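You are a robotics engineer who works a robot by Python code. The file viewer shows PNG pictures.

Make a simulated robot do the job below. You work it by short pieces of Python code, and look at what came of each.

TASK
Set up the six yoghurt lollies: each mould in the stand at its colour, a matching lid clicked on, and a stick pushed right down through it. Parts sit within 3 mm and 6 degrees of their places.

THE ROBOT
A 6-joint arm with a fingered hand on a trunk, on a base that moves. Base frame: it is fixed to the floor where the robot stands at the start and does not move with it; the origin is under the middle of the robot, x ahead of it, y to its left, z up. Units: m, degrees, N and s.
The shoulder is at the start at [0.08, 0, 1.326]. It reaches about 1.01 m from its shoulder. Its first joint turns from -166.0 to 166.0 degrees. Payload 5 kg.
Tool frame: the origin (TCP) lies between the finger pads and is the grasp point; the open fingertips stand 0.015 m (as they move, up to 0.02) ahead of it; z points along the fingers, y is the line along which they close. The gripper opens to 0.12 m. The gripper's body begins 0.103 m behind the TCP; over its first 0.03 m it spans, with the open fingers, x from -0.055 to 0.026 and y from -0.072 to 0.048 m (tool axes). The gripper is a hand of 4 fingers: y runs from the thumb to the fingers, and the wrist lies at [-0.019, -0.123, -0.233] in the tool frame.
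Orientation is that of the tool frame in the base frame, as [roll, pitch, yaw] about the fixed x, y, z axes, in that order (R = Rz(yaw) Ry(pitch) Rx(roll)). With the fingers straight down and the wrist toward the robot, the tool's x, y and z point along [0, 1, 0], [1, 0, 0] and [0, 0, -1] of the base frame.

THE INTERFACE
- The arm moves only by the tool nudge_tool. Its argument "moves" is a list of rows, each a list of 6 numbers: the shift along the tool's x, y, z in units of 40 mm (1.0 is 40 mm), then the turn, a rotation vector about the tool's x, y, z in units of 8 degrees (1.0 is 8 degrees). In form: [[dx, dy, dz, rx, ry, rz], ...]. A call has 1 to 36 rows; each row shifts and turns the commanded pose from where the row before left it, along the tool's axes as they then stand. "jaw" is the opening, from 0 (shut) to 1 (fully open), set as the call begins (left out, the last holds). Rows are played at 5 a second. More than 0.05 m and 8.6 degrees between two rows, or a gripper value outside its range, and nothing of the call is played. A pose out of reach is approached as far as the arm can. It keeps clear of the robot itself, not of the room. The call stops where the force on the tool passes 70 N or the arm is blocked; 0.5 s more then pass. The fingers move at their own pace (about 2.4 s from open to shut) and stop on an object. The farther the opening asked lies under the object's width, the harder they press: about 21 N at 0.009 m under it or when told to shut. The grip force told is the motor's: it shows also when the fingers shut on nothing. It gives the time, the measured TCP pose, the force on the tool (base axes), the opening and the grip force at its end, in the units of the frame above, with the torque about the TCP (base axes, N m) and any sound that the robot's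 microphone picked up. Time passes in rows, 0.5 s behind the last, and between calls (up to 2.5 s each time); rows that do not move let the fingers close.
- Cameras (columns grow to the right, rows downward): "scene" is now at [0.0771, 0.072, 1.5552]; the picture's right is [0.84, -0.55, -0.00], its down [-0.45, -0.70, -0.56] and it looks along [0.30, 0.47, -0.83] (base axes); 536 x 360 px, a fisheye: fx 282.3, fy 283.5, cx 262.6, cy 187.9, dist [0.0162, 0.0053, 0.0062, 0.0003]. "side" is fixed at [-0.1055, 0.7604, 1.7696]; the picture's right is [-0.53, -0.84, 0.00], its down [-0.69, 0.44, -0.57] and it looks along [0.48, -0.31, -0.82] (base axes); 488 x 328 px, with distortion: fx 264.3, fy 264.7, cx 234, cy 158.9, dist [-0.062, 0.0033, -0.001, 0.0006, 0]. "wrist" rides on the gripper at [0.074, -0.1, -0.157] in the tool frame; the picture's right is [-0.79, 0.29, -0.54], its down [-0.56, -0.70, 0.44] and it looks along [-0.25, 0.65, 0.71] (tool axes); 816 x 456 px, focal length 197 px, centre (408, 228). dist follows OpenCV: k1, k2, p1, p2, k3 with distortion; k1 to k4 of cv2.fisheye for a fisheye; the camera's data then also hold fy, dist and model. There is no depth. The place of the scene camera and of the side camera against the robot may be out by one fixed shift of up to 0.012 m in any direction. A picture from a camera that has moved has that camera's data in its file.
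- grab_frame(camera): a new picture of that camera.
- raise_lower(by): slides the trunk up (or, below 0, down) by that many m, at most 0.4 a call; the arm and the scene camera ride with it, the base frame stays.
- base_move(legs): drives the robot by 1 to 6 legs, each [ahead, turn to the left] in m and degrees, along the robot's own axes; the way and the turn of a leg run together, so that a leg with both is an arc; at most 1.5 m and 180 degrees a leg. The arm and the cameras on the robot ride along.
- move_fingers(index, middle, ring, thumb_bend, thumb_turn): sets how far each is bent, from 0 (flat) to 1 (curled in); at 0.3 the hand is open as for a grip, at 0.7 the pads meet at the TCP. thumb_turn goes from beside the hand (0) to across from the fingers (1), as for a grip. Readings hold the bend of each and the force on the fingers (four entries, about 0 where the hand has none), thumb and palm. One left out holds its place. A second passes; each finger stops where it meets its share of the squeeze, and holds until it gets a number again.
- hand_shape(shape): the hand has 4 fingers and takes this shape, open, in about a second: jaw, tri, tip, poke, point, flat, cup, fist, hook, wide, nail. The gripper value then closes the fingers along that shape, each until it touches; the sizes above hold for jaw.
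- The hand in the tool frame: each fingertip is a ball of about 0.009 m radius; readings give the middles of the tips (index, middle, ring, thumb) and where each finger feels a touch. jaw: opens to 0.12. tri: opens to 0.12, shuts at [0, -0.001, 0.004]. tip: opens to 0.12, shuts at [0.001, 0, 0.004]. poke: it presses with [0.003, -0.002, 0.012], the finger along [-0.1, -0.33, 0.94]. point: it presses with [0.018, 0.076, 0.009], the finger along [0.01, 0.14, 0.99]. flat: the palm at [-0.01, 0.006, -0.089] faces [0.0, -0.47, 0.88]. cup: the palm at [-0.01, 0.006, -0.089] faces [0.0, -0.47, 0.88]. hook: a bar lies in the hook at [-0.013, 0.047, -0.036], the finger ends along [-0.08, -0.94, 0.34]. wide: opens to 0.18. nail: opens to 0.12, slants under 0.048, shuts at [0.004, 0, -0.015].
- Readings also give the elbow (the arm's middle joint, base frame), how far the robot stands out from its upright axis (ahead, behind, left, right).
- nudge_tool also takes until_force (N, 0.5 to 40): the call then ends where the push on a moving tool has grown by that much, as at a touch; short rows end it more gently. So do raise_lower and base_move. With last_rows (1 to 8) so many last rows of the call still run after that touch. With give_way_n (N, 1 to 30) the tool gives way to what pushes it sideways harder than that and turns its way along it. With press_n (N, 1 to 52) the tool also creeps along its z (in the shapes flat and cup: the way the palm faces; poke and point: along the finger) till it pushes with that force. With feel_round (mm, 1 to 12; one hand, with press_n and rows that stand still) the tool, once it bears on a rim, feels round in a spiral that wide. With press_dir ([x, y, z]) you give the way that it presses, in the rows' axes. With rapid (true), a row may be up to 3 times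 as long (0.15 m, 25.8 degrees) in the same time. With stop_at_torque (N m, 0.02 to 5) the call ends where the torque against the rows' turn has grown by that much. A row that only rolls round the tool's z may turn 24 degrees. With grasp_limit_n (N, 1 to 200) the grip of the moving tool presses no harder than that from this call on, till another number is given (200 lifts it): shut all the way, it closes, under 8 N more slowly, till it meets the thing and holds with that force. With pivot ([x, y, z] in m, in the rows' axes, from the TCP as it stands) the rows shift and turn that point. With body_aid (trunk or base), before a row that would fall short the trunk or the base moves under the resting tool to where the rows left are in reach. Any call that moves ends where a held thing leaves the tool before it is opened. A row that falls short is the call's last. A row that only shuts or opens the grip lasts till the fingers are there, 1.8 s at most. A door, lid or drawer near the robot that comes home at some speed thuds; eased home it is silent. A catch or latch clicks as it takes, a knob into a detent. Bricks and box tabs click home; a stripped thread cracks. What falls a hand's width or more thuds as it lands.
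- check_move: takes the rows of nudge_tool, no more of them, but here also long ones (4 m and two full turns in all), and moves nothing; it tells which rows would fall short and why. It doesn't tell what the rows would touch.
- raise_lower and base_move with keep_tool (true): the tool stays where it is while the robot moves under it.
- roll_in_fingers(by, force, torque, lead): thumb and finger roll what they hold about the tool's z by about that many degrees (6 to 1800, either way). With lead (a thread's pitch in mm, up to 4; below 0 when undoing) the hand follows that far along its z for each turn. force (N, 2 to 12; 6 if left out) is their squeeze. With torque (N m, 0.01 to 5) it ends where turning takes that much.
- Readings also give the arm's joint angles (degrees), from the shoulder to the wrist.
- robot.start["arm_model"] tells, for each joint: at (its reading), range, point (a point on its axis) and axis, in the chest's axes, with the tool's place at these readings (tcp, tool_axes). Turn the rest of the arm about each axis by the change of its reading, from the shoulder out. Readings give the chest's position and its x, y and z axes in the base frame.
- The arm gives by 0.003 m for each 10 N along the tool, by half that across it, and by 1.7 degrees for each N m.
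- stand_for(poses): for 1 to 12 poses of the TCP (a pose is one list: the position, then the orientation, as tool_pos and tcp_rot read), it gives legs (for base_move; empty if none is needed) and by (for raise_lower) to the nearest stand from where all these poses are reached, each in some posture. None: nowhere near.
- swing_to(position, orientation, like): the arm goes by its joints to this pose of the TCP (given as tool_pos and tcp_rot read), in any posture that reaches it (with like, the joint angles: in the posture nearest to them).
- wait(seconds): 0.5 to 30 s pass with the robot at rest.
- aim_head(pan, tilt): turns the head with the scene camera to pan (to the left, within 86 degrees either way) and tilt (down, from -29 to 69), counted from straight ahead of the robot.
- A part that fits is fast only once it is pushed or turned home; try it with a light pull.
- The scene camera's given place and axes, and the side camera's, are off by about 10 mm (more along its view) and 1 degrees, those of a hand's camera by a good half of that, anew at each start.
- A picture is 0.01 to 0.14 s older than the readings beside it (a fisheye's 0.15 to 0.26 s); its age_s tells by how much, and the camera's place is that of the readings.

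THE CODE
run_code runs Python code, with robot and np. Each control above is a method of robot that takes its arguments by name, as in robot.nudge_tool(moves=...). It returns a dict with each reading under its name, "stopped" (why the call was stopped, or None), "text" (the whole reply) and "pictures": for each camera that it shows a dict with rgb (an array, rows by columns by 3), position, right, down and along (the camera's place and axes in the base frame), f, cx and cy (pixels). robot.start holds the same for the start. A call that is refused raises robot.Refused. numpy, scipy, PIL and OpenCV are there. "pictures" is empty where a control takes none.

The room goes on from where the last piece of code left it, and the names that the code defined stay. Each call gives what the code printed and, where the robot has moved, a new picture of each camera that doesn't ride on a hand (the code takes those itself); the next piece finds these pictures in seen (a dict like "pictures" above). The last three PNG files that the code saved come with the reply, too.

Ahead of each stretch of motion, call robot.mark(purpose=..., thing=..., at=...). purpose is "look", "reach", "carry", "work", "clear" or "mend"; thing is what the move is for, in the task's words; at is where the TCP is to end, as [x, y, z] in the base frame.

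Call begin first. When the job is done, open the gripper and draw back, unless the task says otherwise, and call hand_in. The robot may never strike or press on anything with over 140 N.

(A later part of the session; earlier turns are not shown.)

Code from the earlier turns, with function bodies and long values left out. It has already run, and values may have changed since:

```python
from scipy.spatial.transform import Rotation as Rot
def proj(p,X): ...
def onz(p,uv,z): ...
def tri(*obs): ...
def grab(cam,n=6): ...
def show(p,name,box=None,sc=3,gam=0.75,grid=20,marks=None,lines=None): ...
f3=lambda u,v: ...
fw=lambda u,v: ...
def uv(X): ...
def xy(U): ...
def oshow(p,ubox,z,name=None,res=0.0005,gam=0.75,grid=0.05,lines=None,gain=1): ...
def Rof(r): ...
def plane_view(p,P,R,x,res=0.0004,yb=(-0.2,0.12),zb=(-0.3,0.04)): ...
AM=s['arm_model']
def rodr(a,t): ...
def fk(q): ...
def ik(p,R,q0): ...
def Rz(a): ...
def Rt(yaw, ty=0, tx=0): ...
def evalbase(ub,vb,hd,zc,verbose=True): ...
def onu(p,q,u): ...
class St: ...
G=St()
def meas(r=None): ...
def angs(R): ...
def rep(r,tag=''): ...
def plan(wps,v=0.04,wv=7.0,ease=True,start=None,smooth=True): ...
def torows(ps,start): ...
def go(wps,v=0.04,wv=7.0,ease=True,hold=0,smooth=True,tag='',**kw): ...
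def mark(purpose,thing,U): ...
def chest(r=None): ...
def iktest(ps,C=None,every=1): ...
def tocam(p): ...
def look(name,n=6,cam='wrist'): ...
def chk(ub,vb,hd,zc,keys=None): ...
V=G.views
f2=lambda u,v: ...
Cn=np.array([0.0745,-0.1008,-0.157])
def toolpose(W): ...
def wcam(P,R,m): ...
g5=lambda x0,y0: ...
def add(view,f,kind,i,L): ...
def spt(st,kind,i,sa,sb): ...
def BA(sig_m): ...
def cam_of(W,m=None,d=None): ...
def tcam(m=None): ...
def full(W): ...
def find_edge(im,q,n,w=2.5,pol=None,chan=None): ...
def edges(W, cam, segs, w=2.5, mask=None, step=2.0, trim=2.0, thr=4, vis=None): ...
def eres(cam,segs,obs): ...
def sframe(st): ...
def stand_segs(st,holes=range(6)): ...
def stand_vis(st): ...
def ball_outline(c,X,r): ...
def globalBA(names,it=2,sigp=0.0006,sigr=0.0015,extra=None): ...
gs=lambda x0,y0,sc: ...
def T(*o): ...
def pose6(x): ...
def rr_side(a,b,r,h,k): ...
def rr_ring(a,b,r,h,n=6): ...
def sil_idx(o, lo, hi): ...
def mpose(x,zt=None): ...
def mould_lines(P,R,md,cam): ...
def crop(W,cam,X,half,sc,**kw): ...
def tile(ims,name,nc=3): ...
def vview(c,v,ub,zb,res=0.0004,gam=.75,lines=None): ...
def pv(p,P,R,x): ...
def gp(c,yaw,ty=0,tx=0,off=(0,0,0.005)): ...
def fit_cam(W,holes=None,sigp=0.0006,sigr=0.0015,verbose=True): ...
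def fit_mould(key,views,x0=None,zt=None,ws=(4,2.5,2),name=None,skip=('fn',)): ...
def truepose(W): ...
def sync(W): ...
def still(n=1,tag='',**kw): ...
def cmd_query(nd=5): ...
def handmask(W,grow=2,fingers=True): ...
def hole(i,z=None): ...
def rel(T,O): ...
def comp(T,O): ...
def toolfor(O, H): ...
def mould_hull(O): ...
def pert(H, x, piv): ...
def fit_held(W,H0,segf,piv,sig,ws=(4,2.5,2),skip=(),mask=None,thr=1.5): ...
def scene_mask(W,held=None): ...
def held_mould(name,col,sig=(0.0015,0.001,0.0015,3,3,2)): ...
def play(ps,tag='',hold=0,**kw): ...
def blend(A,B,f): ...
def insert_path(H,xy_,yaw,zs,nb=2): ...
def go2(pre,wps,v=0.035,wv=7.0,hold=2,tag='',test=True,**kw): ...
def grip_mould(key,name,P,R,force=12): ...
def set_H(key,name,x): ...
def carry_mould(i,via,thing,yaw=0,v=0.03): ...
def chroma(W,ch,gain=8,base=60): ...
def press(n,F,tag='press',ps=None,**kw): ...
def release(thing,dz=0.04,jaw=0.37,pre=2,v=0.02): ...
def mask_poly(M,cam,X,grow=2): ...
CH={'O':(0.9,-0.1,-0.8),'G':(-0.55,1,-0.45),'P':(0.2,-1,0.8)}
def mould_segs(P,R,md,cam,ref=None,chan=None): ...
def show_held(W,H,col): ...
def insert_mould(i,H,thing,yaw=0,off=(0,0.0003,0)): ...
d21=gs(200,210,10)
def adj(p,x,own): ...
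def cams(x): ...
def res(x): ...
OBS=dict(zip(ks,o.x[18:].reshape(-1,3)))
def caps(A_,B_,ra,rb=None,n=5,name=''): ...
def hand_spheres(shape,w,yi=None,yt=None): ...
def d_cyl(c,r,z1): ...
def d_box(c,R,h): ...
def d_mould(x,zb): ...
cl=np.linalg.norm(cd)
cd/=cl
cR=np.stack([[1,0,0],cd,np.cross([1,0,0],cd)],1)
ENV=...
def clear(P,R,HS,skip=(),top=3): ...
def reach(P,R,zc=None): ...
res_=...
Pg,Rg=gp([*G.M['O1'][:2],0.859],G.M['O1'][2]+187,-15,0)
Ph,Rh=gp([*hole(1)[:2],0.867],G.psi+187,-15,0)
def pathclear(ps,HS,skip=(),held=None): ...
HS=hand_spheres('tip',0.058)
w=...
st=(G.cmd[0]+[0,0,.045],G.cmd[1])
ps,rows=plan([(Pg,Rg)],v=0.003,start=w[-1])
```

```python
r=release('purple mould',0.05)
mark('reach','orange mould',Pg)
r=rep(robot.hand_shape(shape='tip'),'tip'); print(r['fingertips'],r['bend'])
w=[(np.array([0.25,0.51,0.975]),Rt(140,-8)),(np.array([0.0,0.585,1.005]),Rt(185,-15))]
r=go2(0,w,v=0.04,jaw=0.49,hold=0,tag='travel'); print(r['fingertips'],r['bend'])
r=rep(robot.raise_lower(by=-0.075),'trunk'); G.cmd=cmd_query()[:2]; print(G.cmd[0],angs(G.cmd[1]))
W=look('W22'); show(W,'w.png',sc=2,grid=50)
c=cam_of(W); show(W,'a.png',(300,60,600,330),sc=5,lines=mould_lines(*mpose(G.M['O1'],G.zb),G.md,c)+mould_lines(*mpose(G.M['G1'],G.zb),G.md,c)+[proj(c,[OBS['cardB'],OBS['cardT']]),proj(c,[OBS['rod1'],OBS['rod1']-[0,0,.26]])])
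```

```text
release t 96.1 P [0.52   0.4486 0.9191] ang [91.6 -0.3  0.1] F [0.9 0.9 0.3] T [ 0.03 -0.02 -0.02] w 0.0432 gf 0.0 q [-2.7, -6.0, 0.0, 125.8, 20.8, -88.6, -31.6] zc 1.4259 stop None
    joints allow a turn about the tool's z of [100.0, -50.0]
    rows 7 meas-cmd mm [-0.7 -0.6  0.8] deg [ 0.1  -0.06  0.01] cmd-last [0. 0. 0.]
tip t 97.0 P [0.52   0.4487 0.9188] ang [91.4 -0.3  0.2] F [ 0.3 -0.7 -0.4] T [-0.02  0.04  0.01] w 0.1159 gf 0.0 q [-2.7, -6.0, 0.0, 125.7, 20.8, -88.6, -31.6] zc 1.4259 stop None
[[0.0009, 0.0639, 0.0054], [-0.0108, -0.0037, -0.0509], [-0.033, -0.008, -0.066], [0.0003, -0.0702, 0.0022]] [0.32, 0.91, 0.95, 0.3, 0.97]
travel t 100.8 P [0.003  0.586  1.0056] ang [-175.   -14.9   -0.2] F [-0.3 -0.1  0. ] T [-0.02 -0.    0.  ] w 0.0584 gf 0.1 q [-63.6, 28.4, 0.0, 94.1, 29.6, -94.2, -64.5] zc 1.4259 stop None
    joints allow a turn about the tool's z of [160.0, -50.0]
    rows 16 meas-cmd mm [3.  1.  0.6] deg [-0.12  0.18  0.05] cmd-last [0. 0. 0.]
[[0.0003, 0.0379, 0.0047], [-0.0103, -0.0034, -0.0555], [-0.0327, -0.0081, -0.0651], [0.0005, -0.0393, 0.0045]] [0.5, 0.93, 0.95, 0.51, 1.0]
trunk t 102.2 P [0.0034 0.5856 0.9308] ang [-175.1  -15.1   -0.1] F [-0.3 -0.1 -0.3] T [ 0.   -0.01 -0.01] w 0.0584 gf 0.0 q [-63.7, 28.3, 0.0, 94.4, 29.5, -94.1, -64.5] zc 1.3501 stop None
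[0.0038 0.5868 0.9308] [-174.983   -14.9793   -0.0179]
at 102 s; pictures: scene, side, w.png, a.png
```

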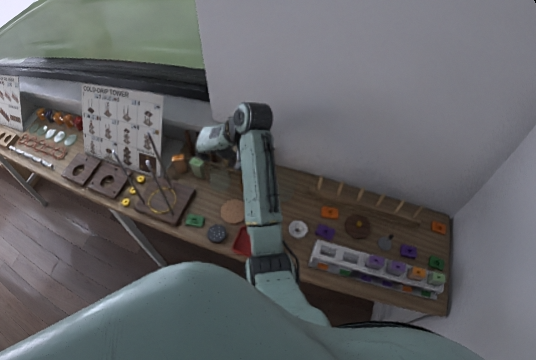

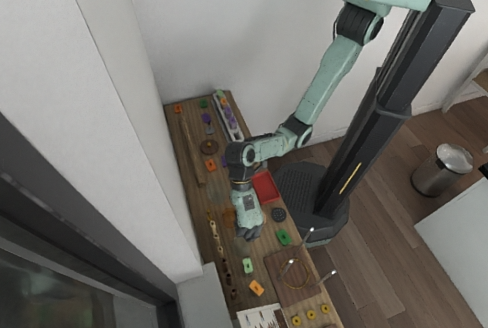

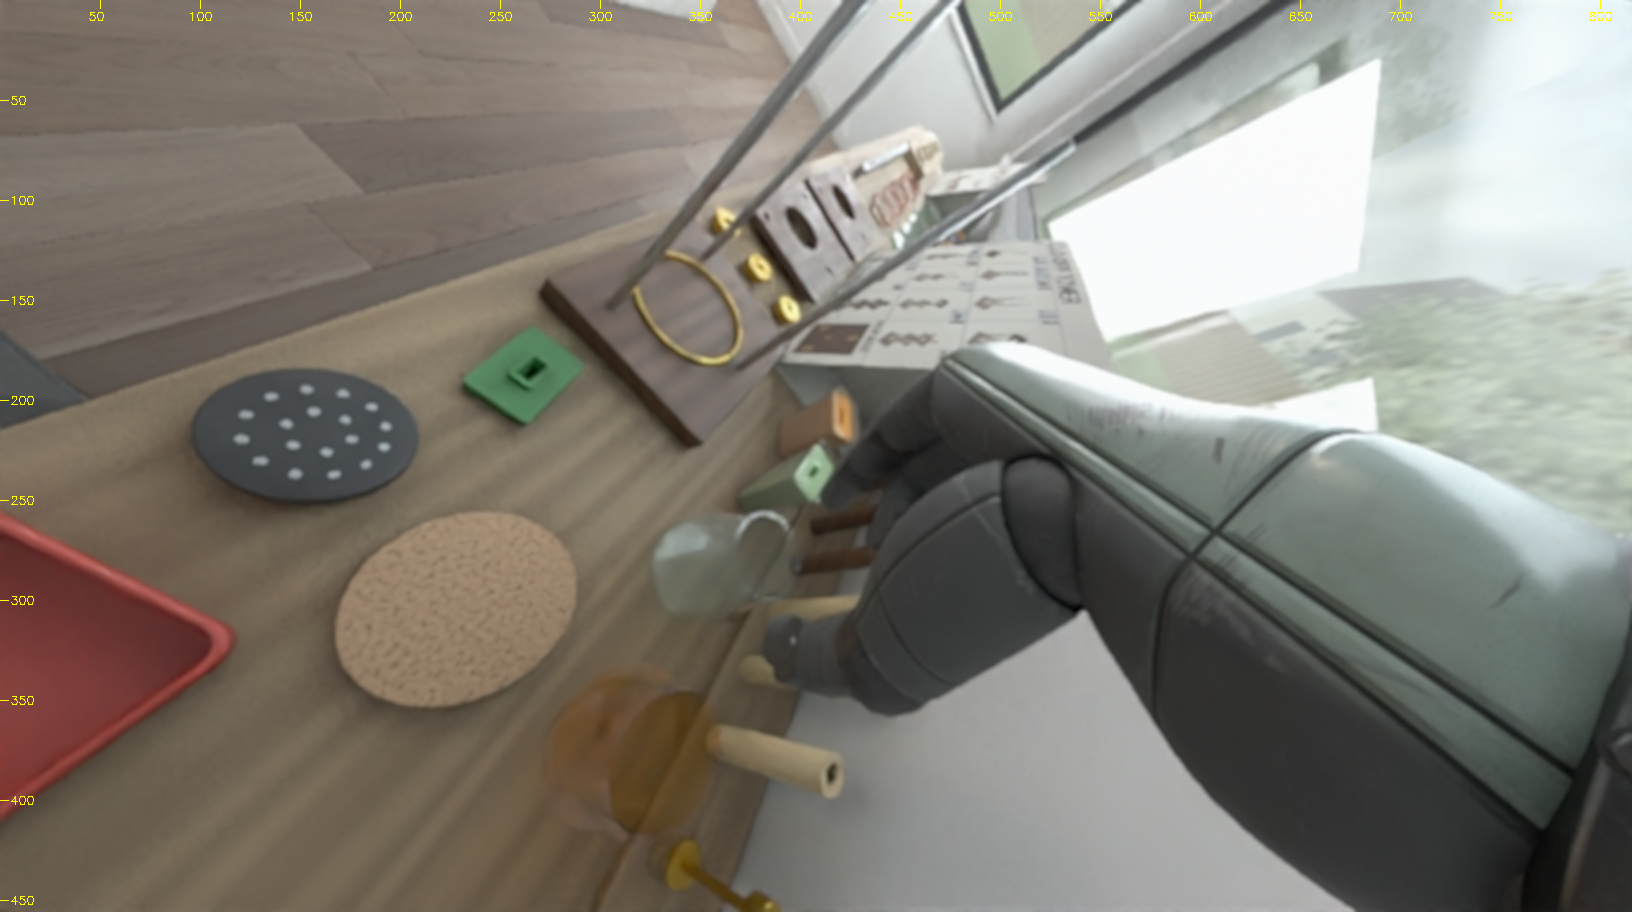

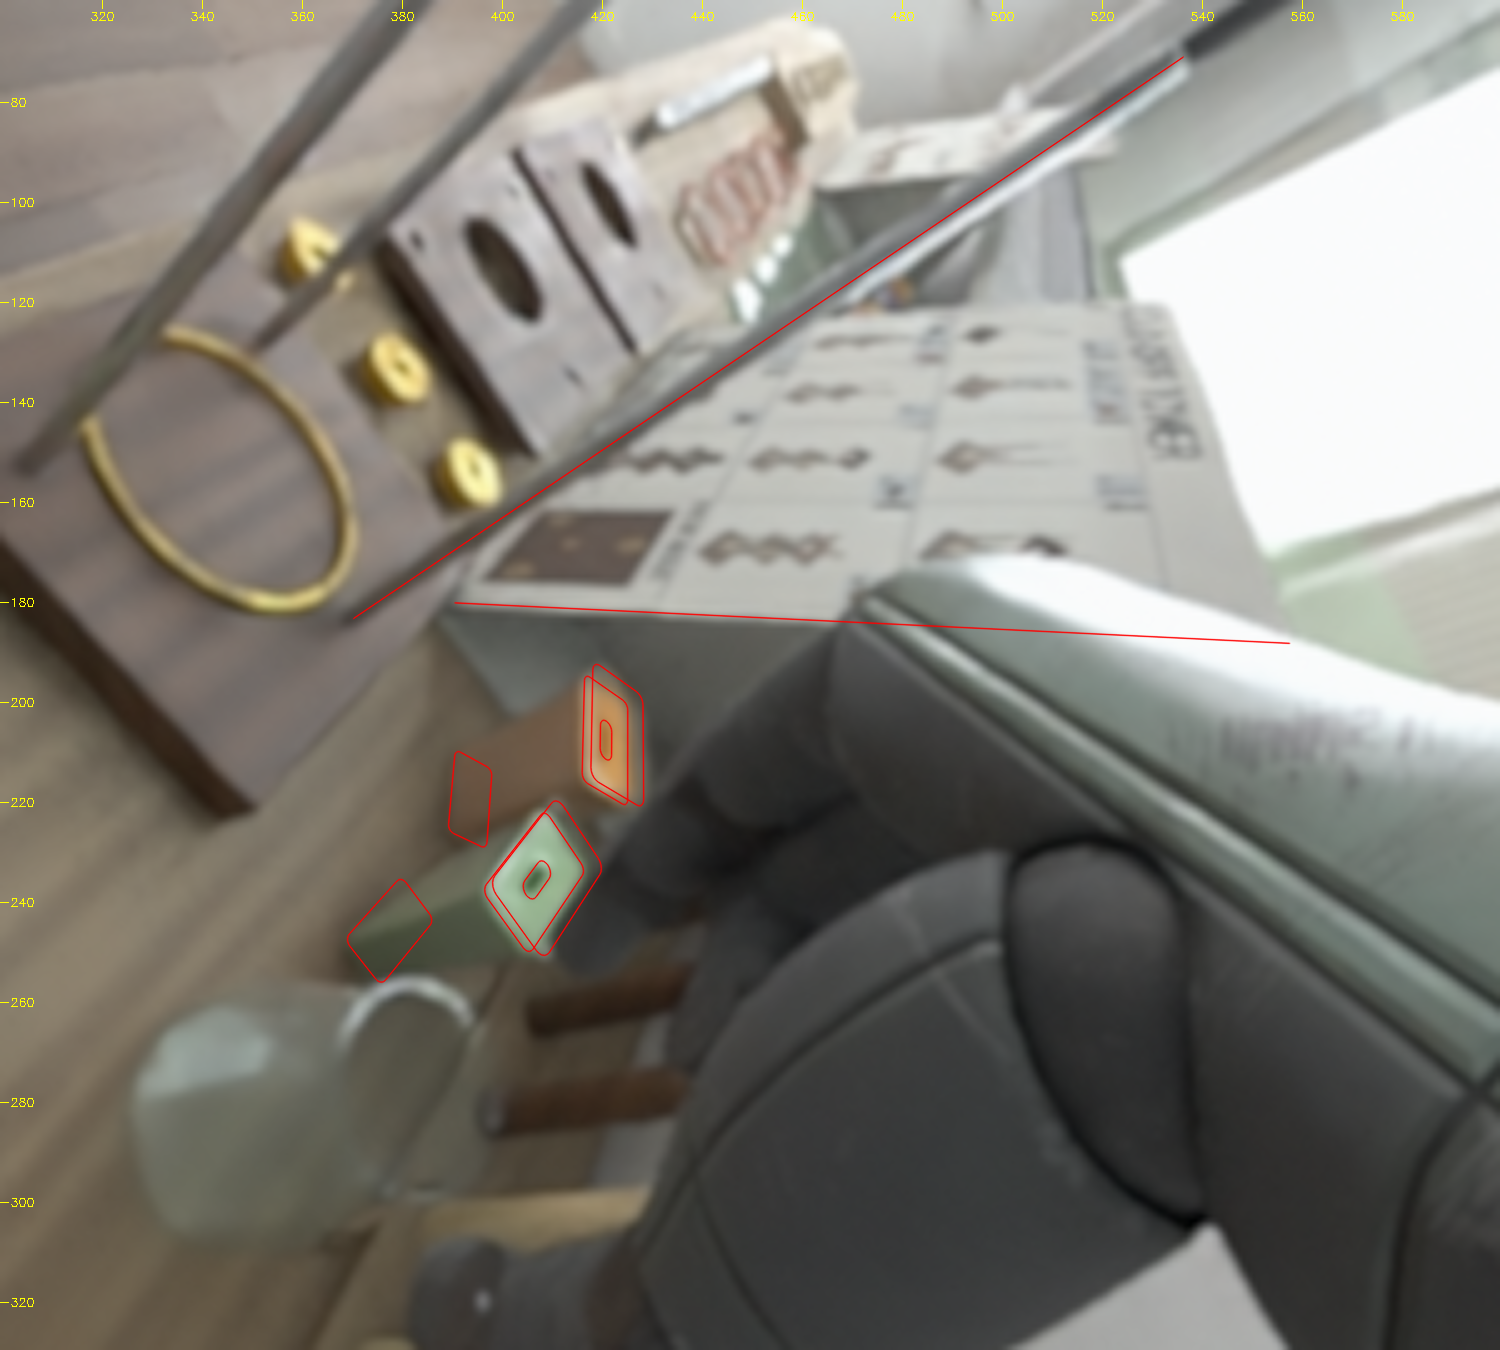

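```python
c=cam_of(W); Dc=cams(G.xs)['D']
print('jar top',tri((c,(381,278)),(Dc,d21(405,305))),'amber top',onz(c,f2(665,760),0.86))
xo=fit_mould('O1',['W22'],ws=(2.5,2,2)); xg=fit_mould('G1',['W22'],ws=(2.5,2,2))
HS=hand_spheres('tip',0.058)
w=[(Pg+[0.075,-0.003,0.058],Rt(205,-15)),(Pg+[0.025,0.002,0.04],Rg),(Pg+[0,0,0.028],Rg)]
ps,rows=plan(w,v=0.005,wv=2); print(pathclear(ps,HS))
r=go2(0,w,v=0.025,wv=5,hold=3,tag='preO1')
W=look('W23'); x=fit_mould('O1',['W23'],ws=(2.5,2,2)); x=fit_mould('O1',['W22','W23'],ws=(2.5,2,2)); print(r['finger forces'],truepose(W)[0]-G.cmd[0])
c=cam_of(W); show(W,'a.png',(280,150,520,400),sc=6,lines=mould_lines(*mpose(x,G.zb),G.md,c)+mould_lines(*mpose(G.M['G1'],G.zb),G.md,c)+[proj(c,[OBS['cardB'],OBS['cardT']]),proj(c,[OBS['rod1']-[0,0,.1],OBS['rod1']-[0,0,.26]])])
D=look('D23',6,'side'); S=look('S23',6,'scene'); tile([show(D,None,(210,220,320,328),sc=7),show(S,None,(110,90,220,198),sc=7)],'b.png')
```

```text
jar top (array([-0.0145,  0.5997,  0.8657]), [0.0006637723897894471, 0.0006637723897894817]) amber top [0.09   0.6081 0.86  ]
O1 [-0.1741  0.6046 27.3882] n 36 med 0.29 px
G1 [-0.1009  0.606  -8.9962] n 33 med 0.42 px
[(11.9, 'card', 'ring', 38), (13.0, 'O1', 'index', 36), (15.5, 'rod1', 'palm', 35), (17.0, 'G1', 'thumb', 35), (34.0, 'T2', 'thumb', 32)]
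preO1 t 104.9 P [-0.1732  0.6021  0.894 ] ang [-146.1  -14.9    0.3] F [-0.3 -0.2  0.7] T [-0.02 -0.   -0.01] w 0.0584 gf 0.1 q [-74.2, 54.7, 0.0, 38.0, 37.0, -78.8, -95.7] zc 1.3501 stop None
    mean force [-0.23, 0.12, 0.08]
    joints allow a turn about the tool's z of [180.0, -10.0]
    rows 13 meas-cmd mm [ 0.  -0.6  2.2] deg [ 0.08 -0.3  -0.38] cmd-last [0. 0. 0.]
O1 [-0.175   0.6053 27.5571] n 64 med 0.19 px
O1 [-0.175   0.6052 27.2719] n 98 med 0.24 px
[0.1, 0.0, 0.0, 0.0, 0.0, 0.1] [-0.0015 -0.0008  0.0023]
at 105 s; pictures: scene, side, a.png, b.png
```

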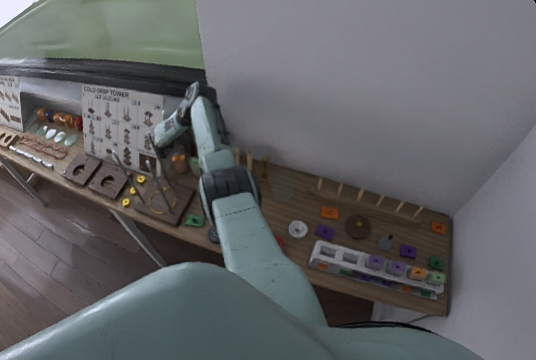

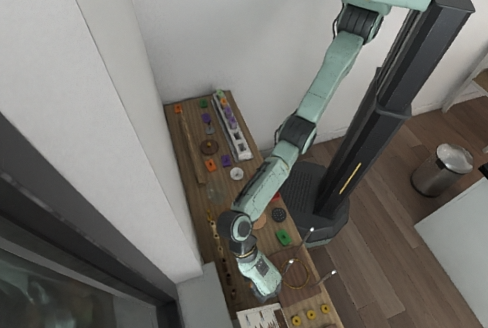

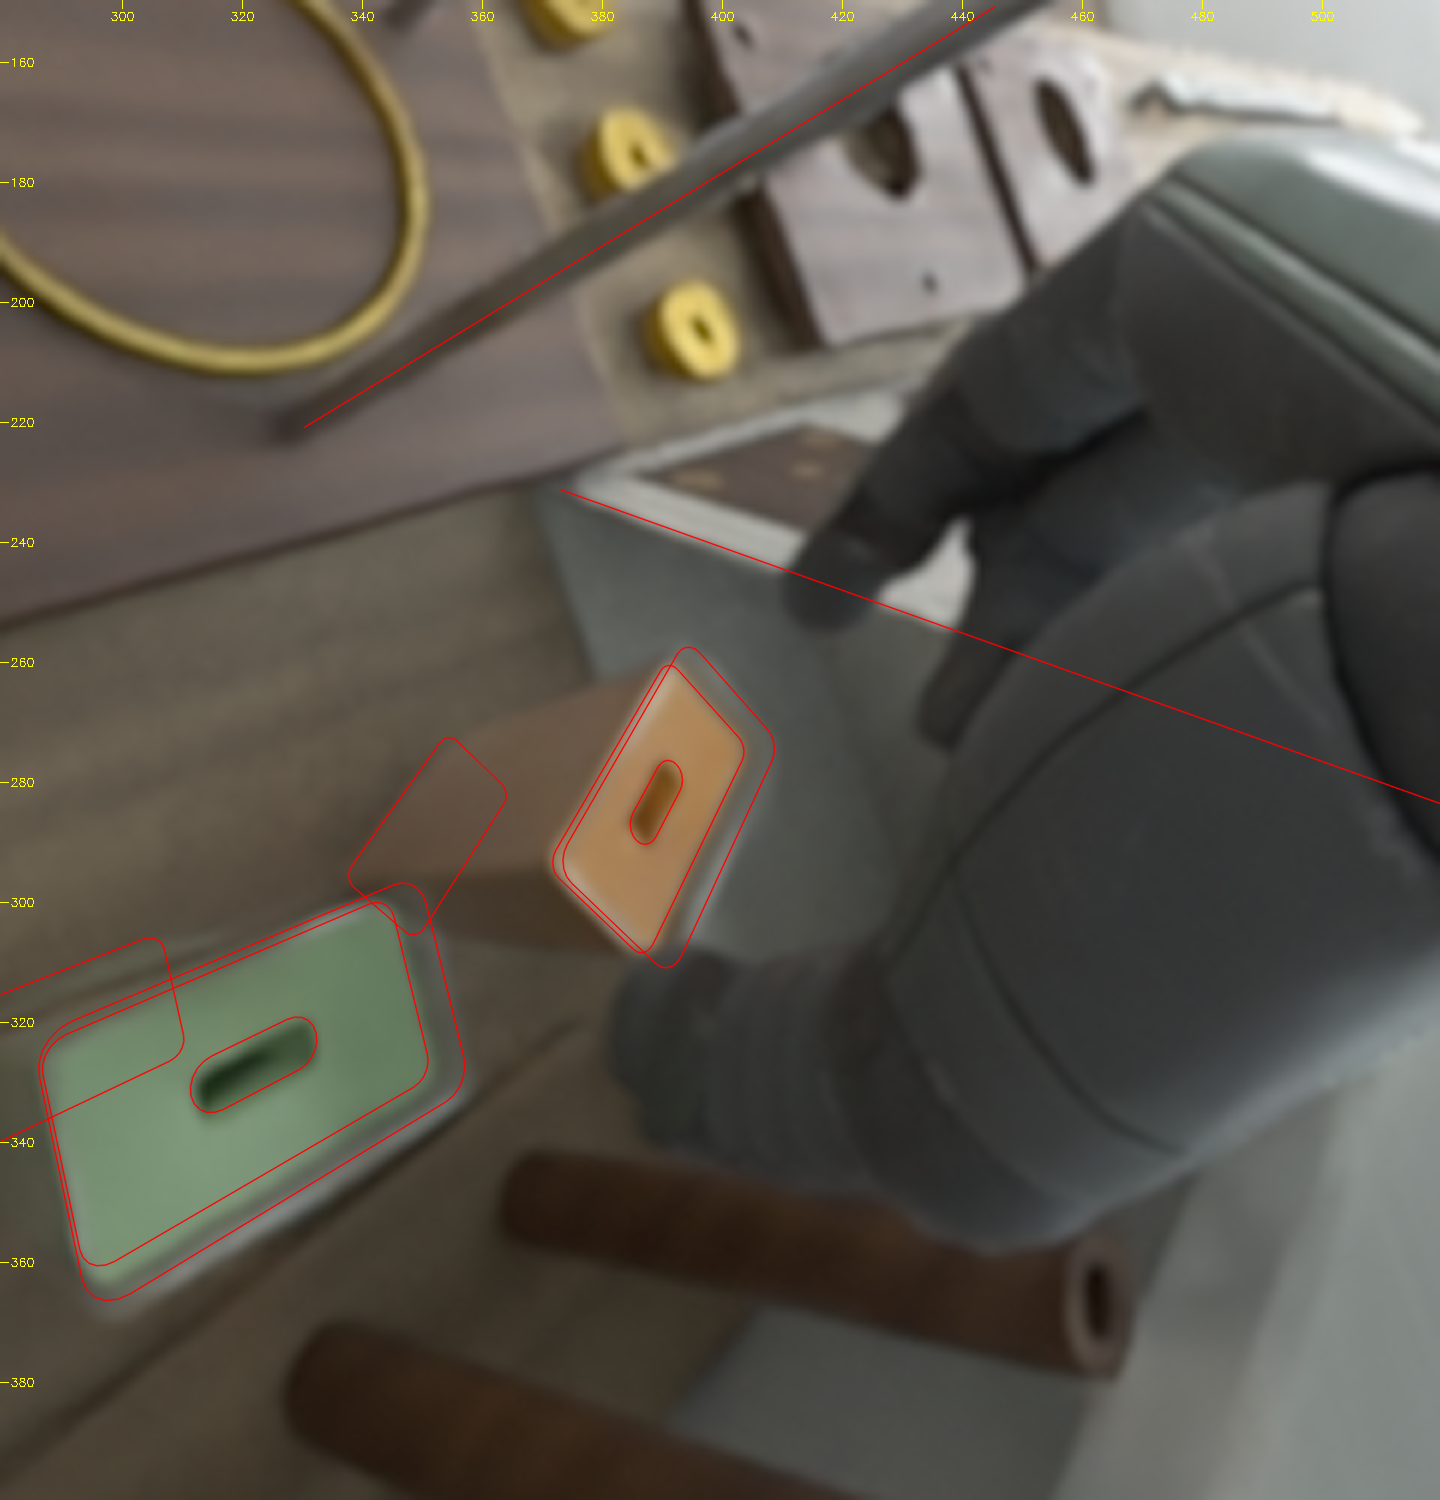

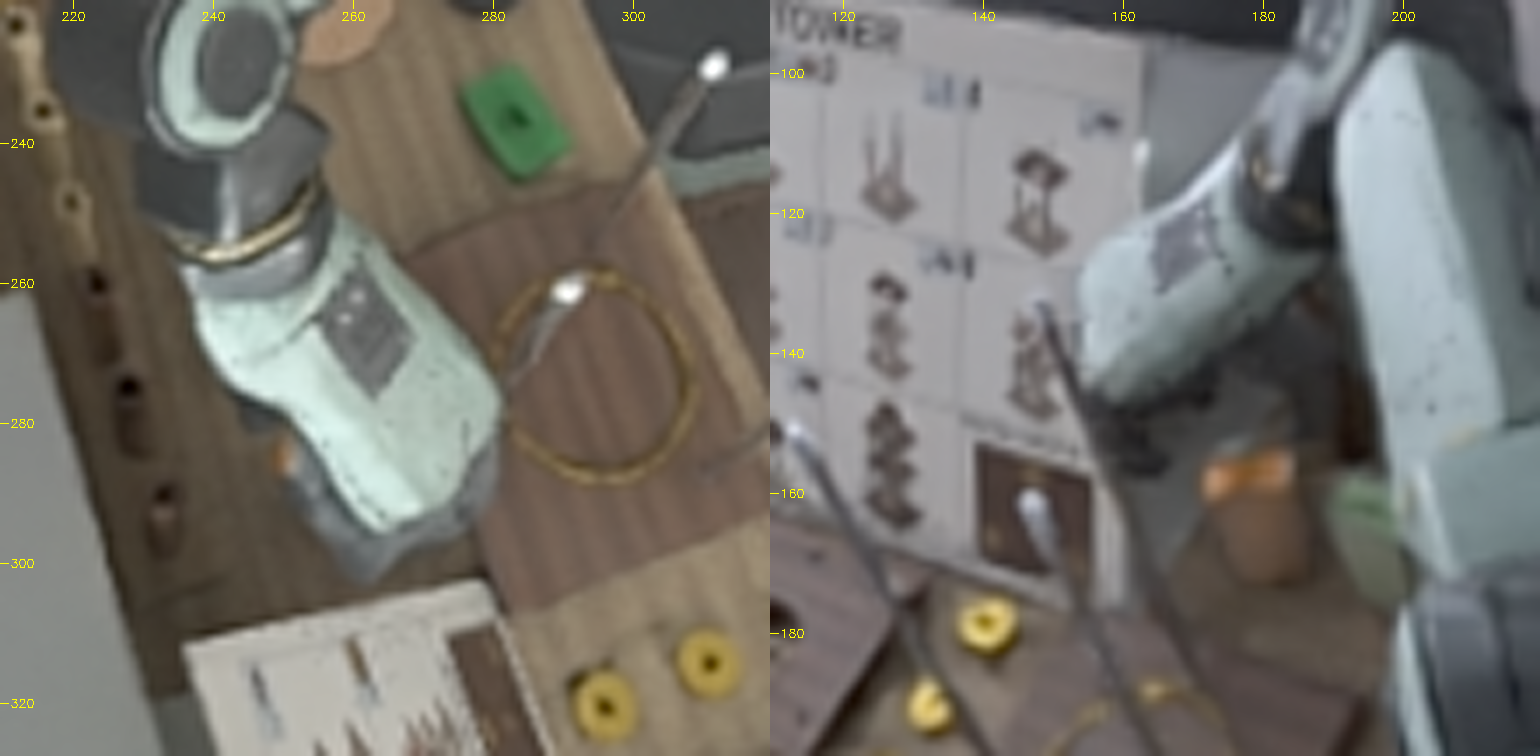

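```python
G.M['G1']=fit_mould('G1',['W22','W23'],ws=(3,2,2)); ENV['G1']=d_mould(G.M['G1'],G.zb)
ENV['jar']=d_cyl([-0.016,0.601],0.031,0.868)
G.M['O1']=np.array([-0.1745,0.6050,27.3])
Pg,Rg=gp([*G.M['O1'][:2],0.858],G.M['O1'][2]+186,-15,0)
print(clear(Pg,Rg,HS,(),5))
ps,rows=plan([(Pg,Rg)],v=0.005,ease=False)
r=play(ps,'downO1',until_force=3,hold=1)
x,c=grip_mould('O1','W24',Pg,Rg)
if r['stopped'] is None and abs(c[0])<0.003 and abs(c[1])<0.003:
    r=still(2,'close',jaw=0.0,grasp_limit_n=12)
    W=look('W25'); cc=cam_of(W); show(W,'a.png',(280,190,480,390),sc=6,lines=mould_lines(*mpose(x,G.zb),G.md,cc)+mould_lines(*mpose(G.M['G1'],G.zb),G.md,cc))
```

```text
G1 [-0.1008  0.6069 -6.0607] n 86 med 0.26 px
[(np.float64(4.6), 'O1', 'index'), (np.float64(6.8), 'G1', 'thumb'), (np.float64(9.4), 'card', 'ring'), (np.float64(17.9), 'rod1', 'palm'), (np.float64(40.0), 'T2', 'thumb')]
downO1 t 106.5 P [-0.1752  0.6037  0.8633] ang [-146.5  -14.9    0.2] F [-0.4 -0.3  0.3] T [0.01 0.01 0.  ] w 0.0584 gf 0.0 q [-74.2, 56.2, 0.0, 29.9, 37.9, -73.3, -99.4] zc 1.3501 stop None
    joints allow a turn about the tool's z of [170.0, 0.0]
    rows 7 meas-cmd mm [-1.4 -0.2  0.5] deg [ 0.02 -0.22  0.15] cmd-last [0. 0. 0.]
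O1 [-0.176   0.6054 27.1773] n 68 med 0.25 px
mould centre in tool [ 0.6 -1.   6.8] true-cmd [-2.4 -0.1  0.9] ff [0.0, 0.1, 0.1, 0.0, 0.1, 0.0]
close t 108.2 P [-0.1751  0.6035  0.8632] ang [-146.5  -14.9    0.2] F [ 1.3 -0.9  0.4] T [-0.   -0.04 -0.02] w 0.0425 gf 12.2 q [-74.2, 56.2, 0.0, 30.0, 37.9, -73.3, -99.4] zc 1.3501 stop None
    mean force [-0.02, 0.13, 0.07]
    touch [[0.0011, 0.023, 0.0039], None, None, [-0.0017, -0.0239, 0.0032]]
    joints allow a turn about the tool's z of [170.0, 0.0]
    tips [[0.0003, 0.0289, 0.005], [-0.0103, -0.0048, -0.0653], [-0.0325, -0.0071, -0.0729], [0.0006, -0.0315, 0.0031]] ff [10.5, 0.0, 0.1, 0.1, 10.4, 0.0]
at 108 s; pictures: scene, side, b.png, a.png
```

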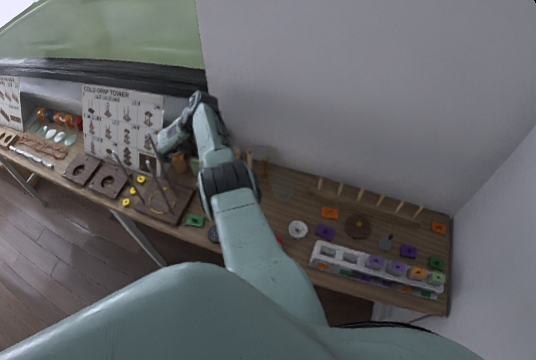

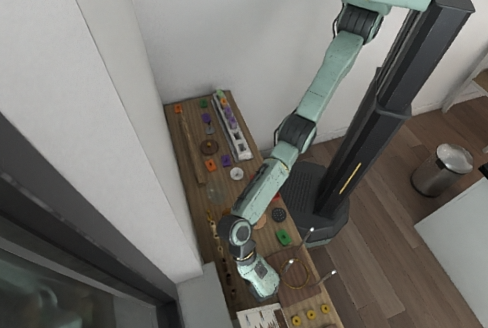

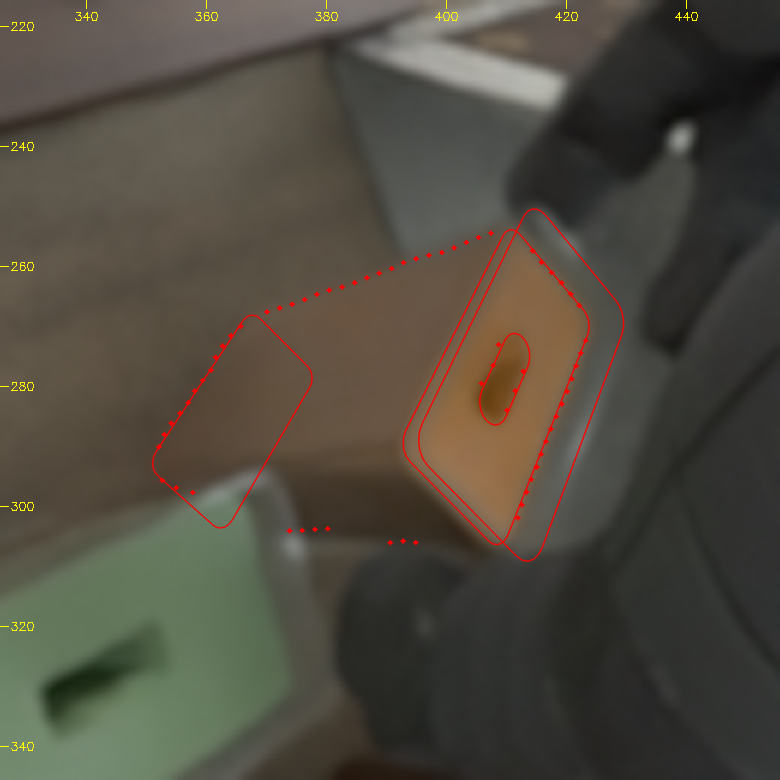

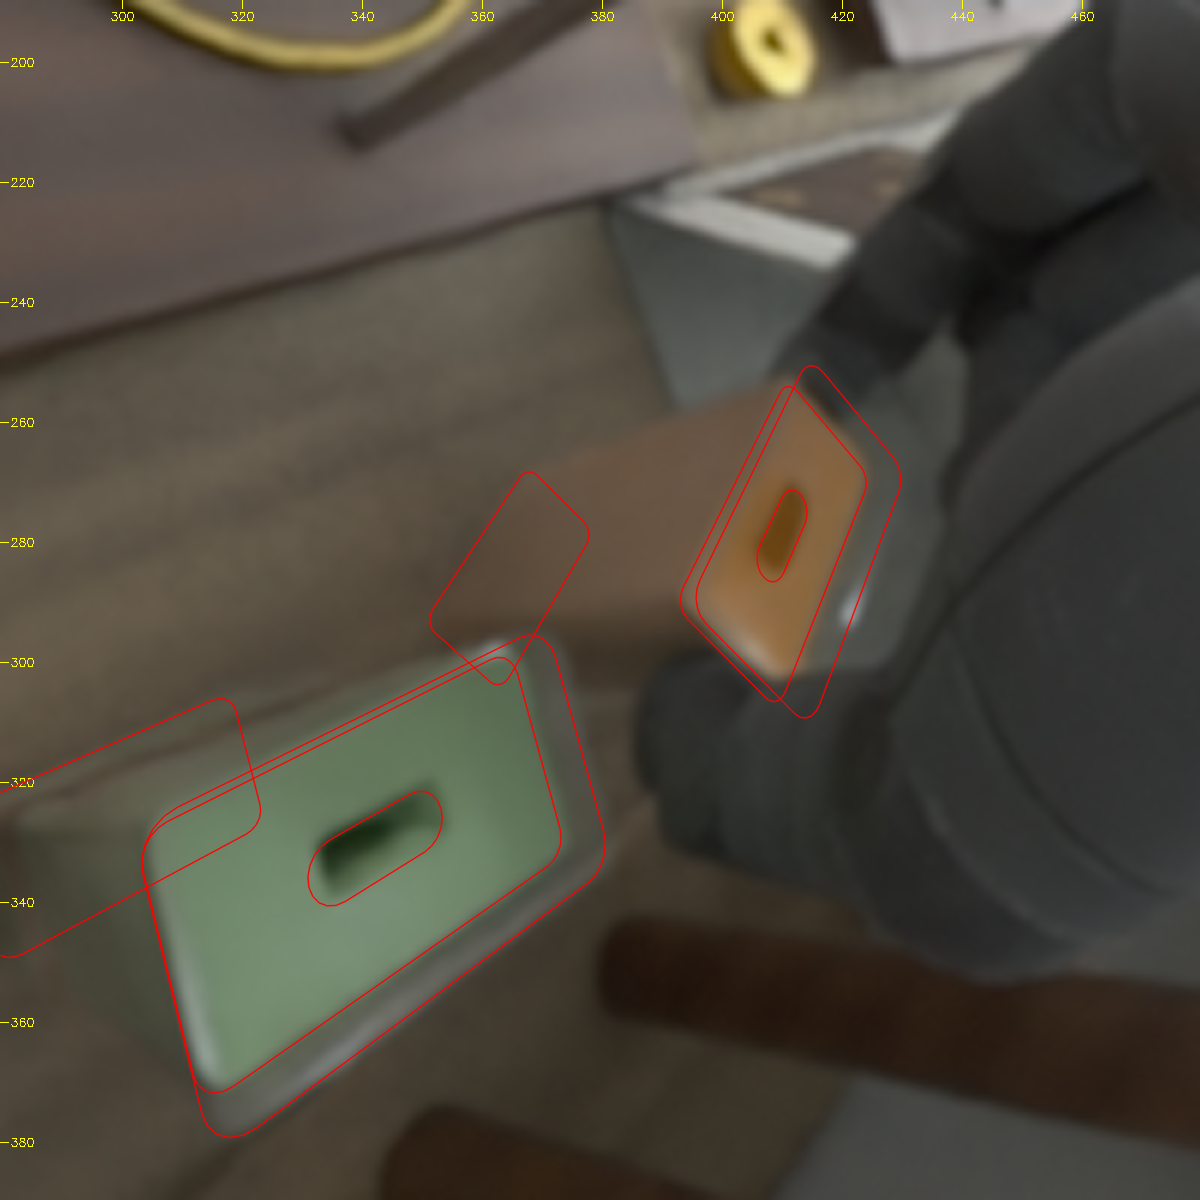

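```python
set_H('O1','W24',x)
HS=hand_spheres('tip',0.045); del ENV['O1']
P,R=G.cmd; print(pathclear([(P+[0,0,z],R) for z in np.arange(0,0.15,0.01)],HS))
Ptop=toolfor((hole(1,0.853),Rz(G.psi)),G.H); print(Ptop[0],angs(Ptop[1]))
mark('carry','orange mould',toolfor((hole(1,G.zs),Rz(G.psi)),G.H)[0])
r=rep(robot.raise_lower(by=0.14),'trunk'); G.cmd=cmd_query()[:2]; print(G.cmd[0],angs(G.cmd[1]),r['fingertips'],r.get('touch'))
w=[(np.array([-0.04,0.585,0.995]),blend(G.cmd,Ptop,0.25)[1]),(np.array([0.2,0.49,0.945]),blend(G.cmd,Ptop,0.8)[1]),Ptop]
ps,rows=plan(w,v=0.01); print(pathclear(ps,HS)); iktest(ps,every=10)
r=go2(0,w,v=0.035,hold=4,tag='carry'); print(r['fingertips'],r.get('touch'))
W,H=held_mould('W26','O'); print(hole(1))
show_held(W,G.H,'O')
```

```text
[(9.4, 'card', 'ring', 0), (10.6, 'G1', 'thumb', 0), (17.9, 'rod1', 'palm', 0), (41.1, 'T1', 'ring', 0), (45.1, 'T2', 'thumb', 6)]
[0.3826 0.4481 0.924 ] [-174.2321  -14.891     0.2857]
trunk t 110.5 P [-0.1735  0.6037  1.0032] ang [-146.5  -14.9    0.2] F [ 0.1  0.2 -1.2] T [-0.01  0.01 -0.01] w 0.0425 gf 12.2 q [-74.2, 56.0, 0.0, 30.2, 37.9, -73.4, -99.4] zc 1.4902 stop None
    touch [[0.0009, 0.0226, 0.0043], None, None, [-0.0013, -0.0236, 0.0026]]
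[-0.174   0.6036  1.0042] [-146.7146  -14.9905    0.0186] [[0.0003, 0.0289, 0.005], [-0.0113, -0.003, -0.0693], [-0.0325, -0.0052, -0.0773], [0.0006, -0.0315, 0.0031]] [[0.0009, 0.0226, 0.0043], None, None, [-0.0013, -0.0236, 0.0026]]
[(18.3, 'rod1', 'palm', 2), (54.8, 'card', 'ring', 0), (59.6, 'wallB', 'wrist', 0), (69.1, 'standtop', 'index', 60), (82.8, 'T2', 'thumb', 2)]
0 [-0.17   0.603  1.004] [-74.  55.  33.  38. -74. -98.] 0.0000 elbow [0.15 0.36 1.29]
10 [-0.074  0.591  0.998] [-68.  38.  65.  37. -87. -90.] 0.0000 elbow [0.22 0.32 1.19]
20 [0.019 0.567 0.986] [-61.  26.  84.  37. -93. -87.] 0.0000 elbow [0.28 0.27 1.14]
30 [0.109 0.527 0.964] [-54.  14.  98.  37. -96. -87.] 0.0000 elbow [0.33 0.21 1.1 ]
40 [0.199 0.49  0.945] [-43.   4. 107.  39. -99. -91.] 0.0000 elbow [0.36 0.14 1.09]
50 [0.294 0.466 0.933] [ -29.    0.  110.   41. -104. -100.] 0.0000 elbow [0.37 0.11 1.08]
60 [0.383 0.448 0.924] [ -15.    0.  108.   42. -110. -109.] 0.0000 elbow [0.38 0.11 1.08]
carry t 115.2 P [0.3842 0.4489 0.9236] ang [-174.2  -14.8    0.3] F [-0.   0.2 -0.3] T [-0.01 -0.02 -0.02] w 0.0423 gf 12.1 q [-14.9, 0.3, 0.0, 108.0, 41.6, -110.3, -109.6] zc 1.4918 stop None
    mean force [0.11, -0.46, -1.33]
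    touch [[0.0007, 0.0227, 0.0042], None, None, [-0.0014, -0.0247, 0.0031]]
    joints allow a turn about the tool's z of [50.0, -10.0]
    rows 23 meas-cmd mm [ 1.7  0.8 -0.4] deg [-0.09 -0.02  0.03] cmd-last [0. 0. 0.]
[[0.0003, 0.0289, 0.005], [-0.0113, -0.003, -0.0693], [-0.0325, -0.0052, -0.0773], [0.0006, -0.0315, 0.0031]] [[0.0007, 0.0227, 0.0042], None, None, [-0.0014, -0.0247, 0.0031]]
held d mm [ 0.8 -0.1 -2.1] deg [ 0.9 -0.4 -1.3] sd [0.4 0.6 0.8] [0.6 0.4 0.7] n 94 med 0.18
cam fit n 248 rms 0.30 d [-0.9 -0.6 -0.8 -0.4  3.5 -3.1]
mould bottom [0.3851 0.449  0.8532] top [0.3839 0.4485 0.9232] rpy [ 0.3863 -0.9725  0.3039] true-cmd [ 0.1  0.5 -1.6]
[0.3837 0.4494 0.8407]
at 115 s; pictures: scene, side, a.png, b.png
```

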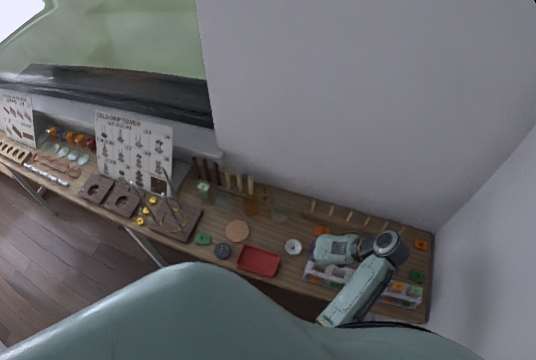

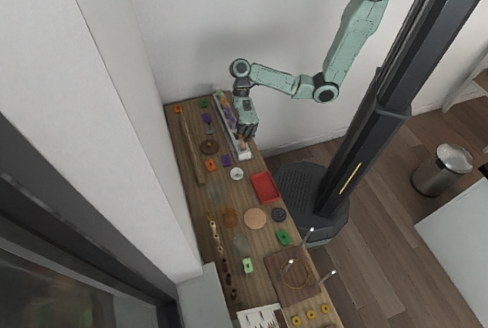

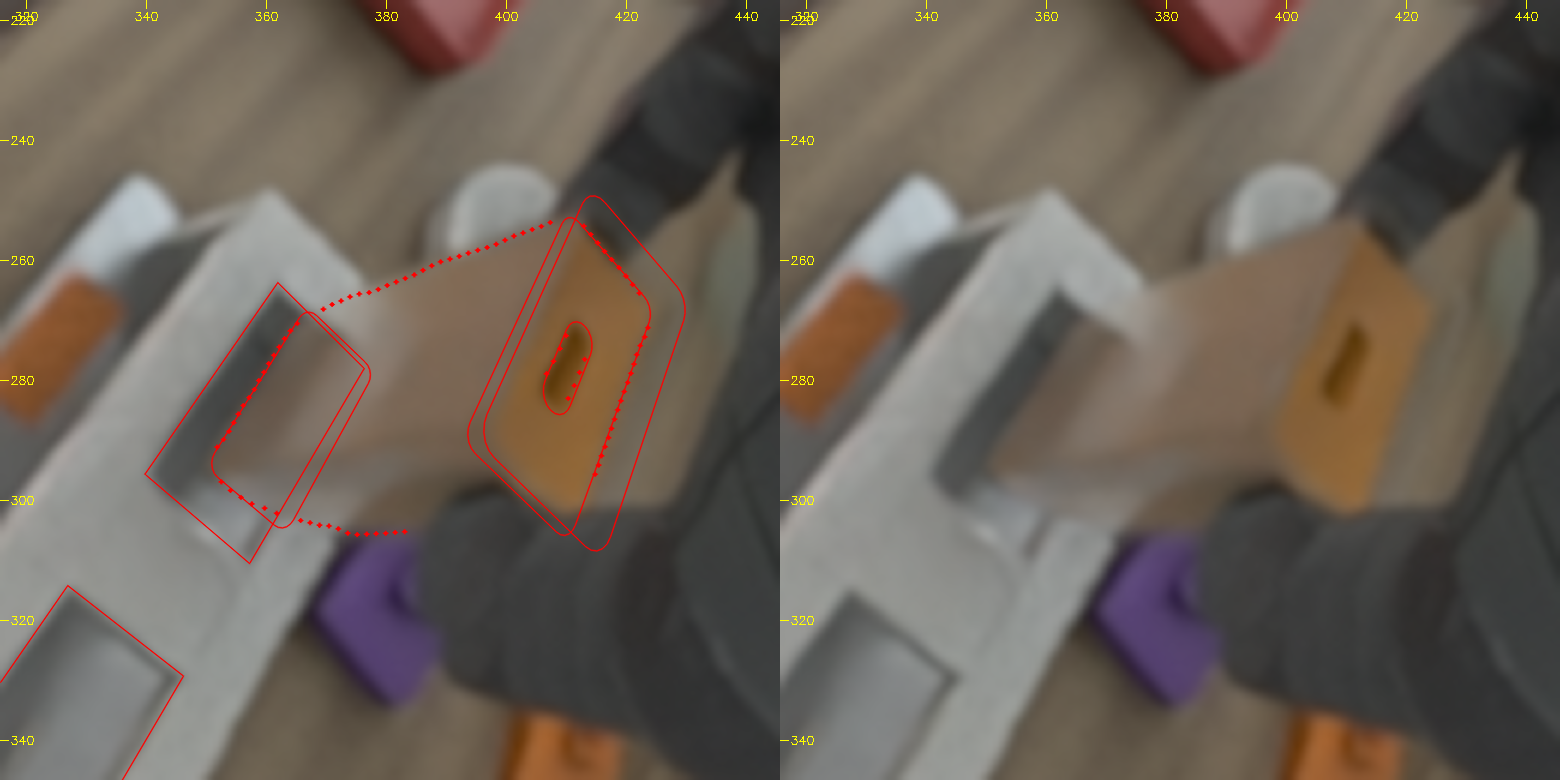

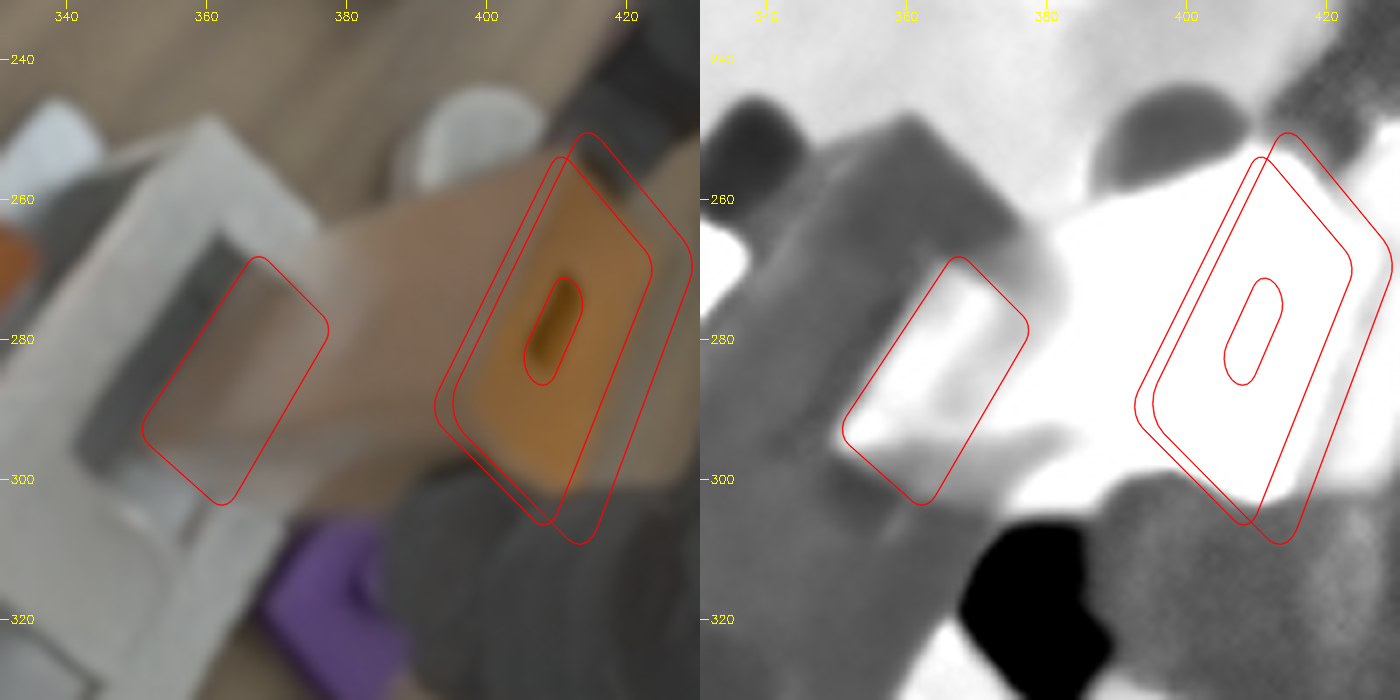

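```python
names=['W0','W1','W2','W3','W7','W8','W11','W12','W14','W16','W20','W26']; globalBA(names,2); G.psi=np.degrees(G.st[2])
H,ob=fit_held(V['W26'],G.H,lambda P,R,c,ref:mould_segs(P,R,G.md,c,ref,CH['O']),(0,0,0.065),np.array((0.001,0.001,0.001,3,3,2)),skip=('fn',))
O=comp(truepose(V['W26']),H); print(O[0],Rot.from_matrix(O[1]).as_euler('xyz',degrees=True),hole(1),truepose(V['W26'])[0]-G.cmd[0])
```

```text
cost 406.2 m [-0.5311 12.875   5.5511] [ 0.4898 -0.3816 -0.1117]
sd [0.3765 0.4918 0.878 ] [0.079  0.0378 0.1012]
st [ 0.5539  0.4483 -0.0103  0.0681  0.0231  0.0141  0.8401  0.2075  0.028   0.7984 -0.0309  0.0159  0.0077]
sd [0.0004 0.0005 0.0018 0.0001 0.0001 0.     0.0011 0.0011 0.0001 0.     0.    ]
tips [ 0.4  0.4 -0.3 -0.2  0.1  0.1  0.5 -0.1  0.2 -0.1 -0.4  0.1  0.1  0.1]
W0 254 0.27 [-0.2 -0.  -0.4  0.2  0.3 -0.3]
W1 324 0.23 [-0.4 -0.  -0.   1.3  0.2  0.9]
W2 333 0.27 [ 0.1  0.1  0.5 -0.3  0.4  0.3]
W3 348 0.21 [-0.5  1.1  0.9 -0.   0.8  0.3]
W7 637 0.23 [ 0.3  0.3 -0.2 -0.6 -1.3  0.7]
W8 665 0.25 [ 0.9  0.6  0.2 -1.2  0.2  0.4]
W11 490 0.30 [-0.2 -0.   0.   0.2 -0.3  0.4]
W12 578 0.27 [-0.3 -0.5 -0.5 -1.2 -0.7  0.7]
W14 115 0.22 [ 0.5 -0.  -0.9  0.2  0.8 -0.4]
W16 344 0.20 [ 0.4 -0.6  0.9 -0.3 -0.6 -0.8]
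W20 249 0.23 [ 0.1 -0.2  0.4  0.6 -0.  -0.1]
W26 249 0.29 [-0.5 -0.3 -0.9 -0.1  2.4 -2.8]
held d mm [ 0.5  0.2 -1.7] deg [ 0.8 -0.4 -1.3] sd [0.4 0.6 0.7] [0.6 0.4 0.7] n 94 med 0.19
[0.3852 0.4496 0.8528] [ 0.3582 -0.9912  0.3295] [0.3838 0.4501 0.8401] [ 0.0005  0.0007 -0.0018]
at 115 s; pictures: none, as the robot has not moved
```

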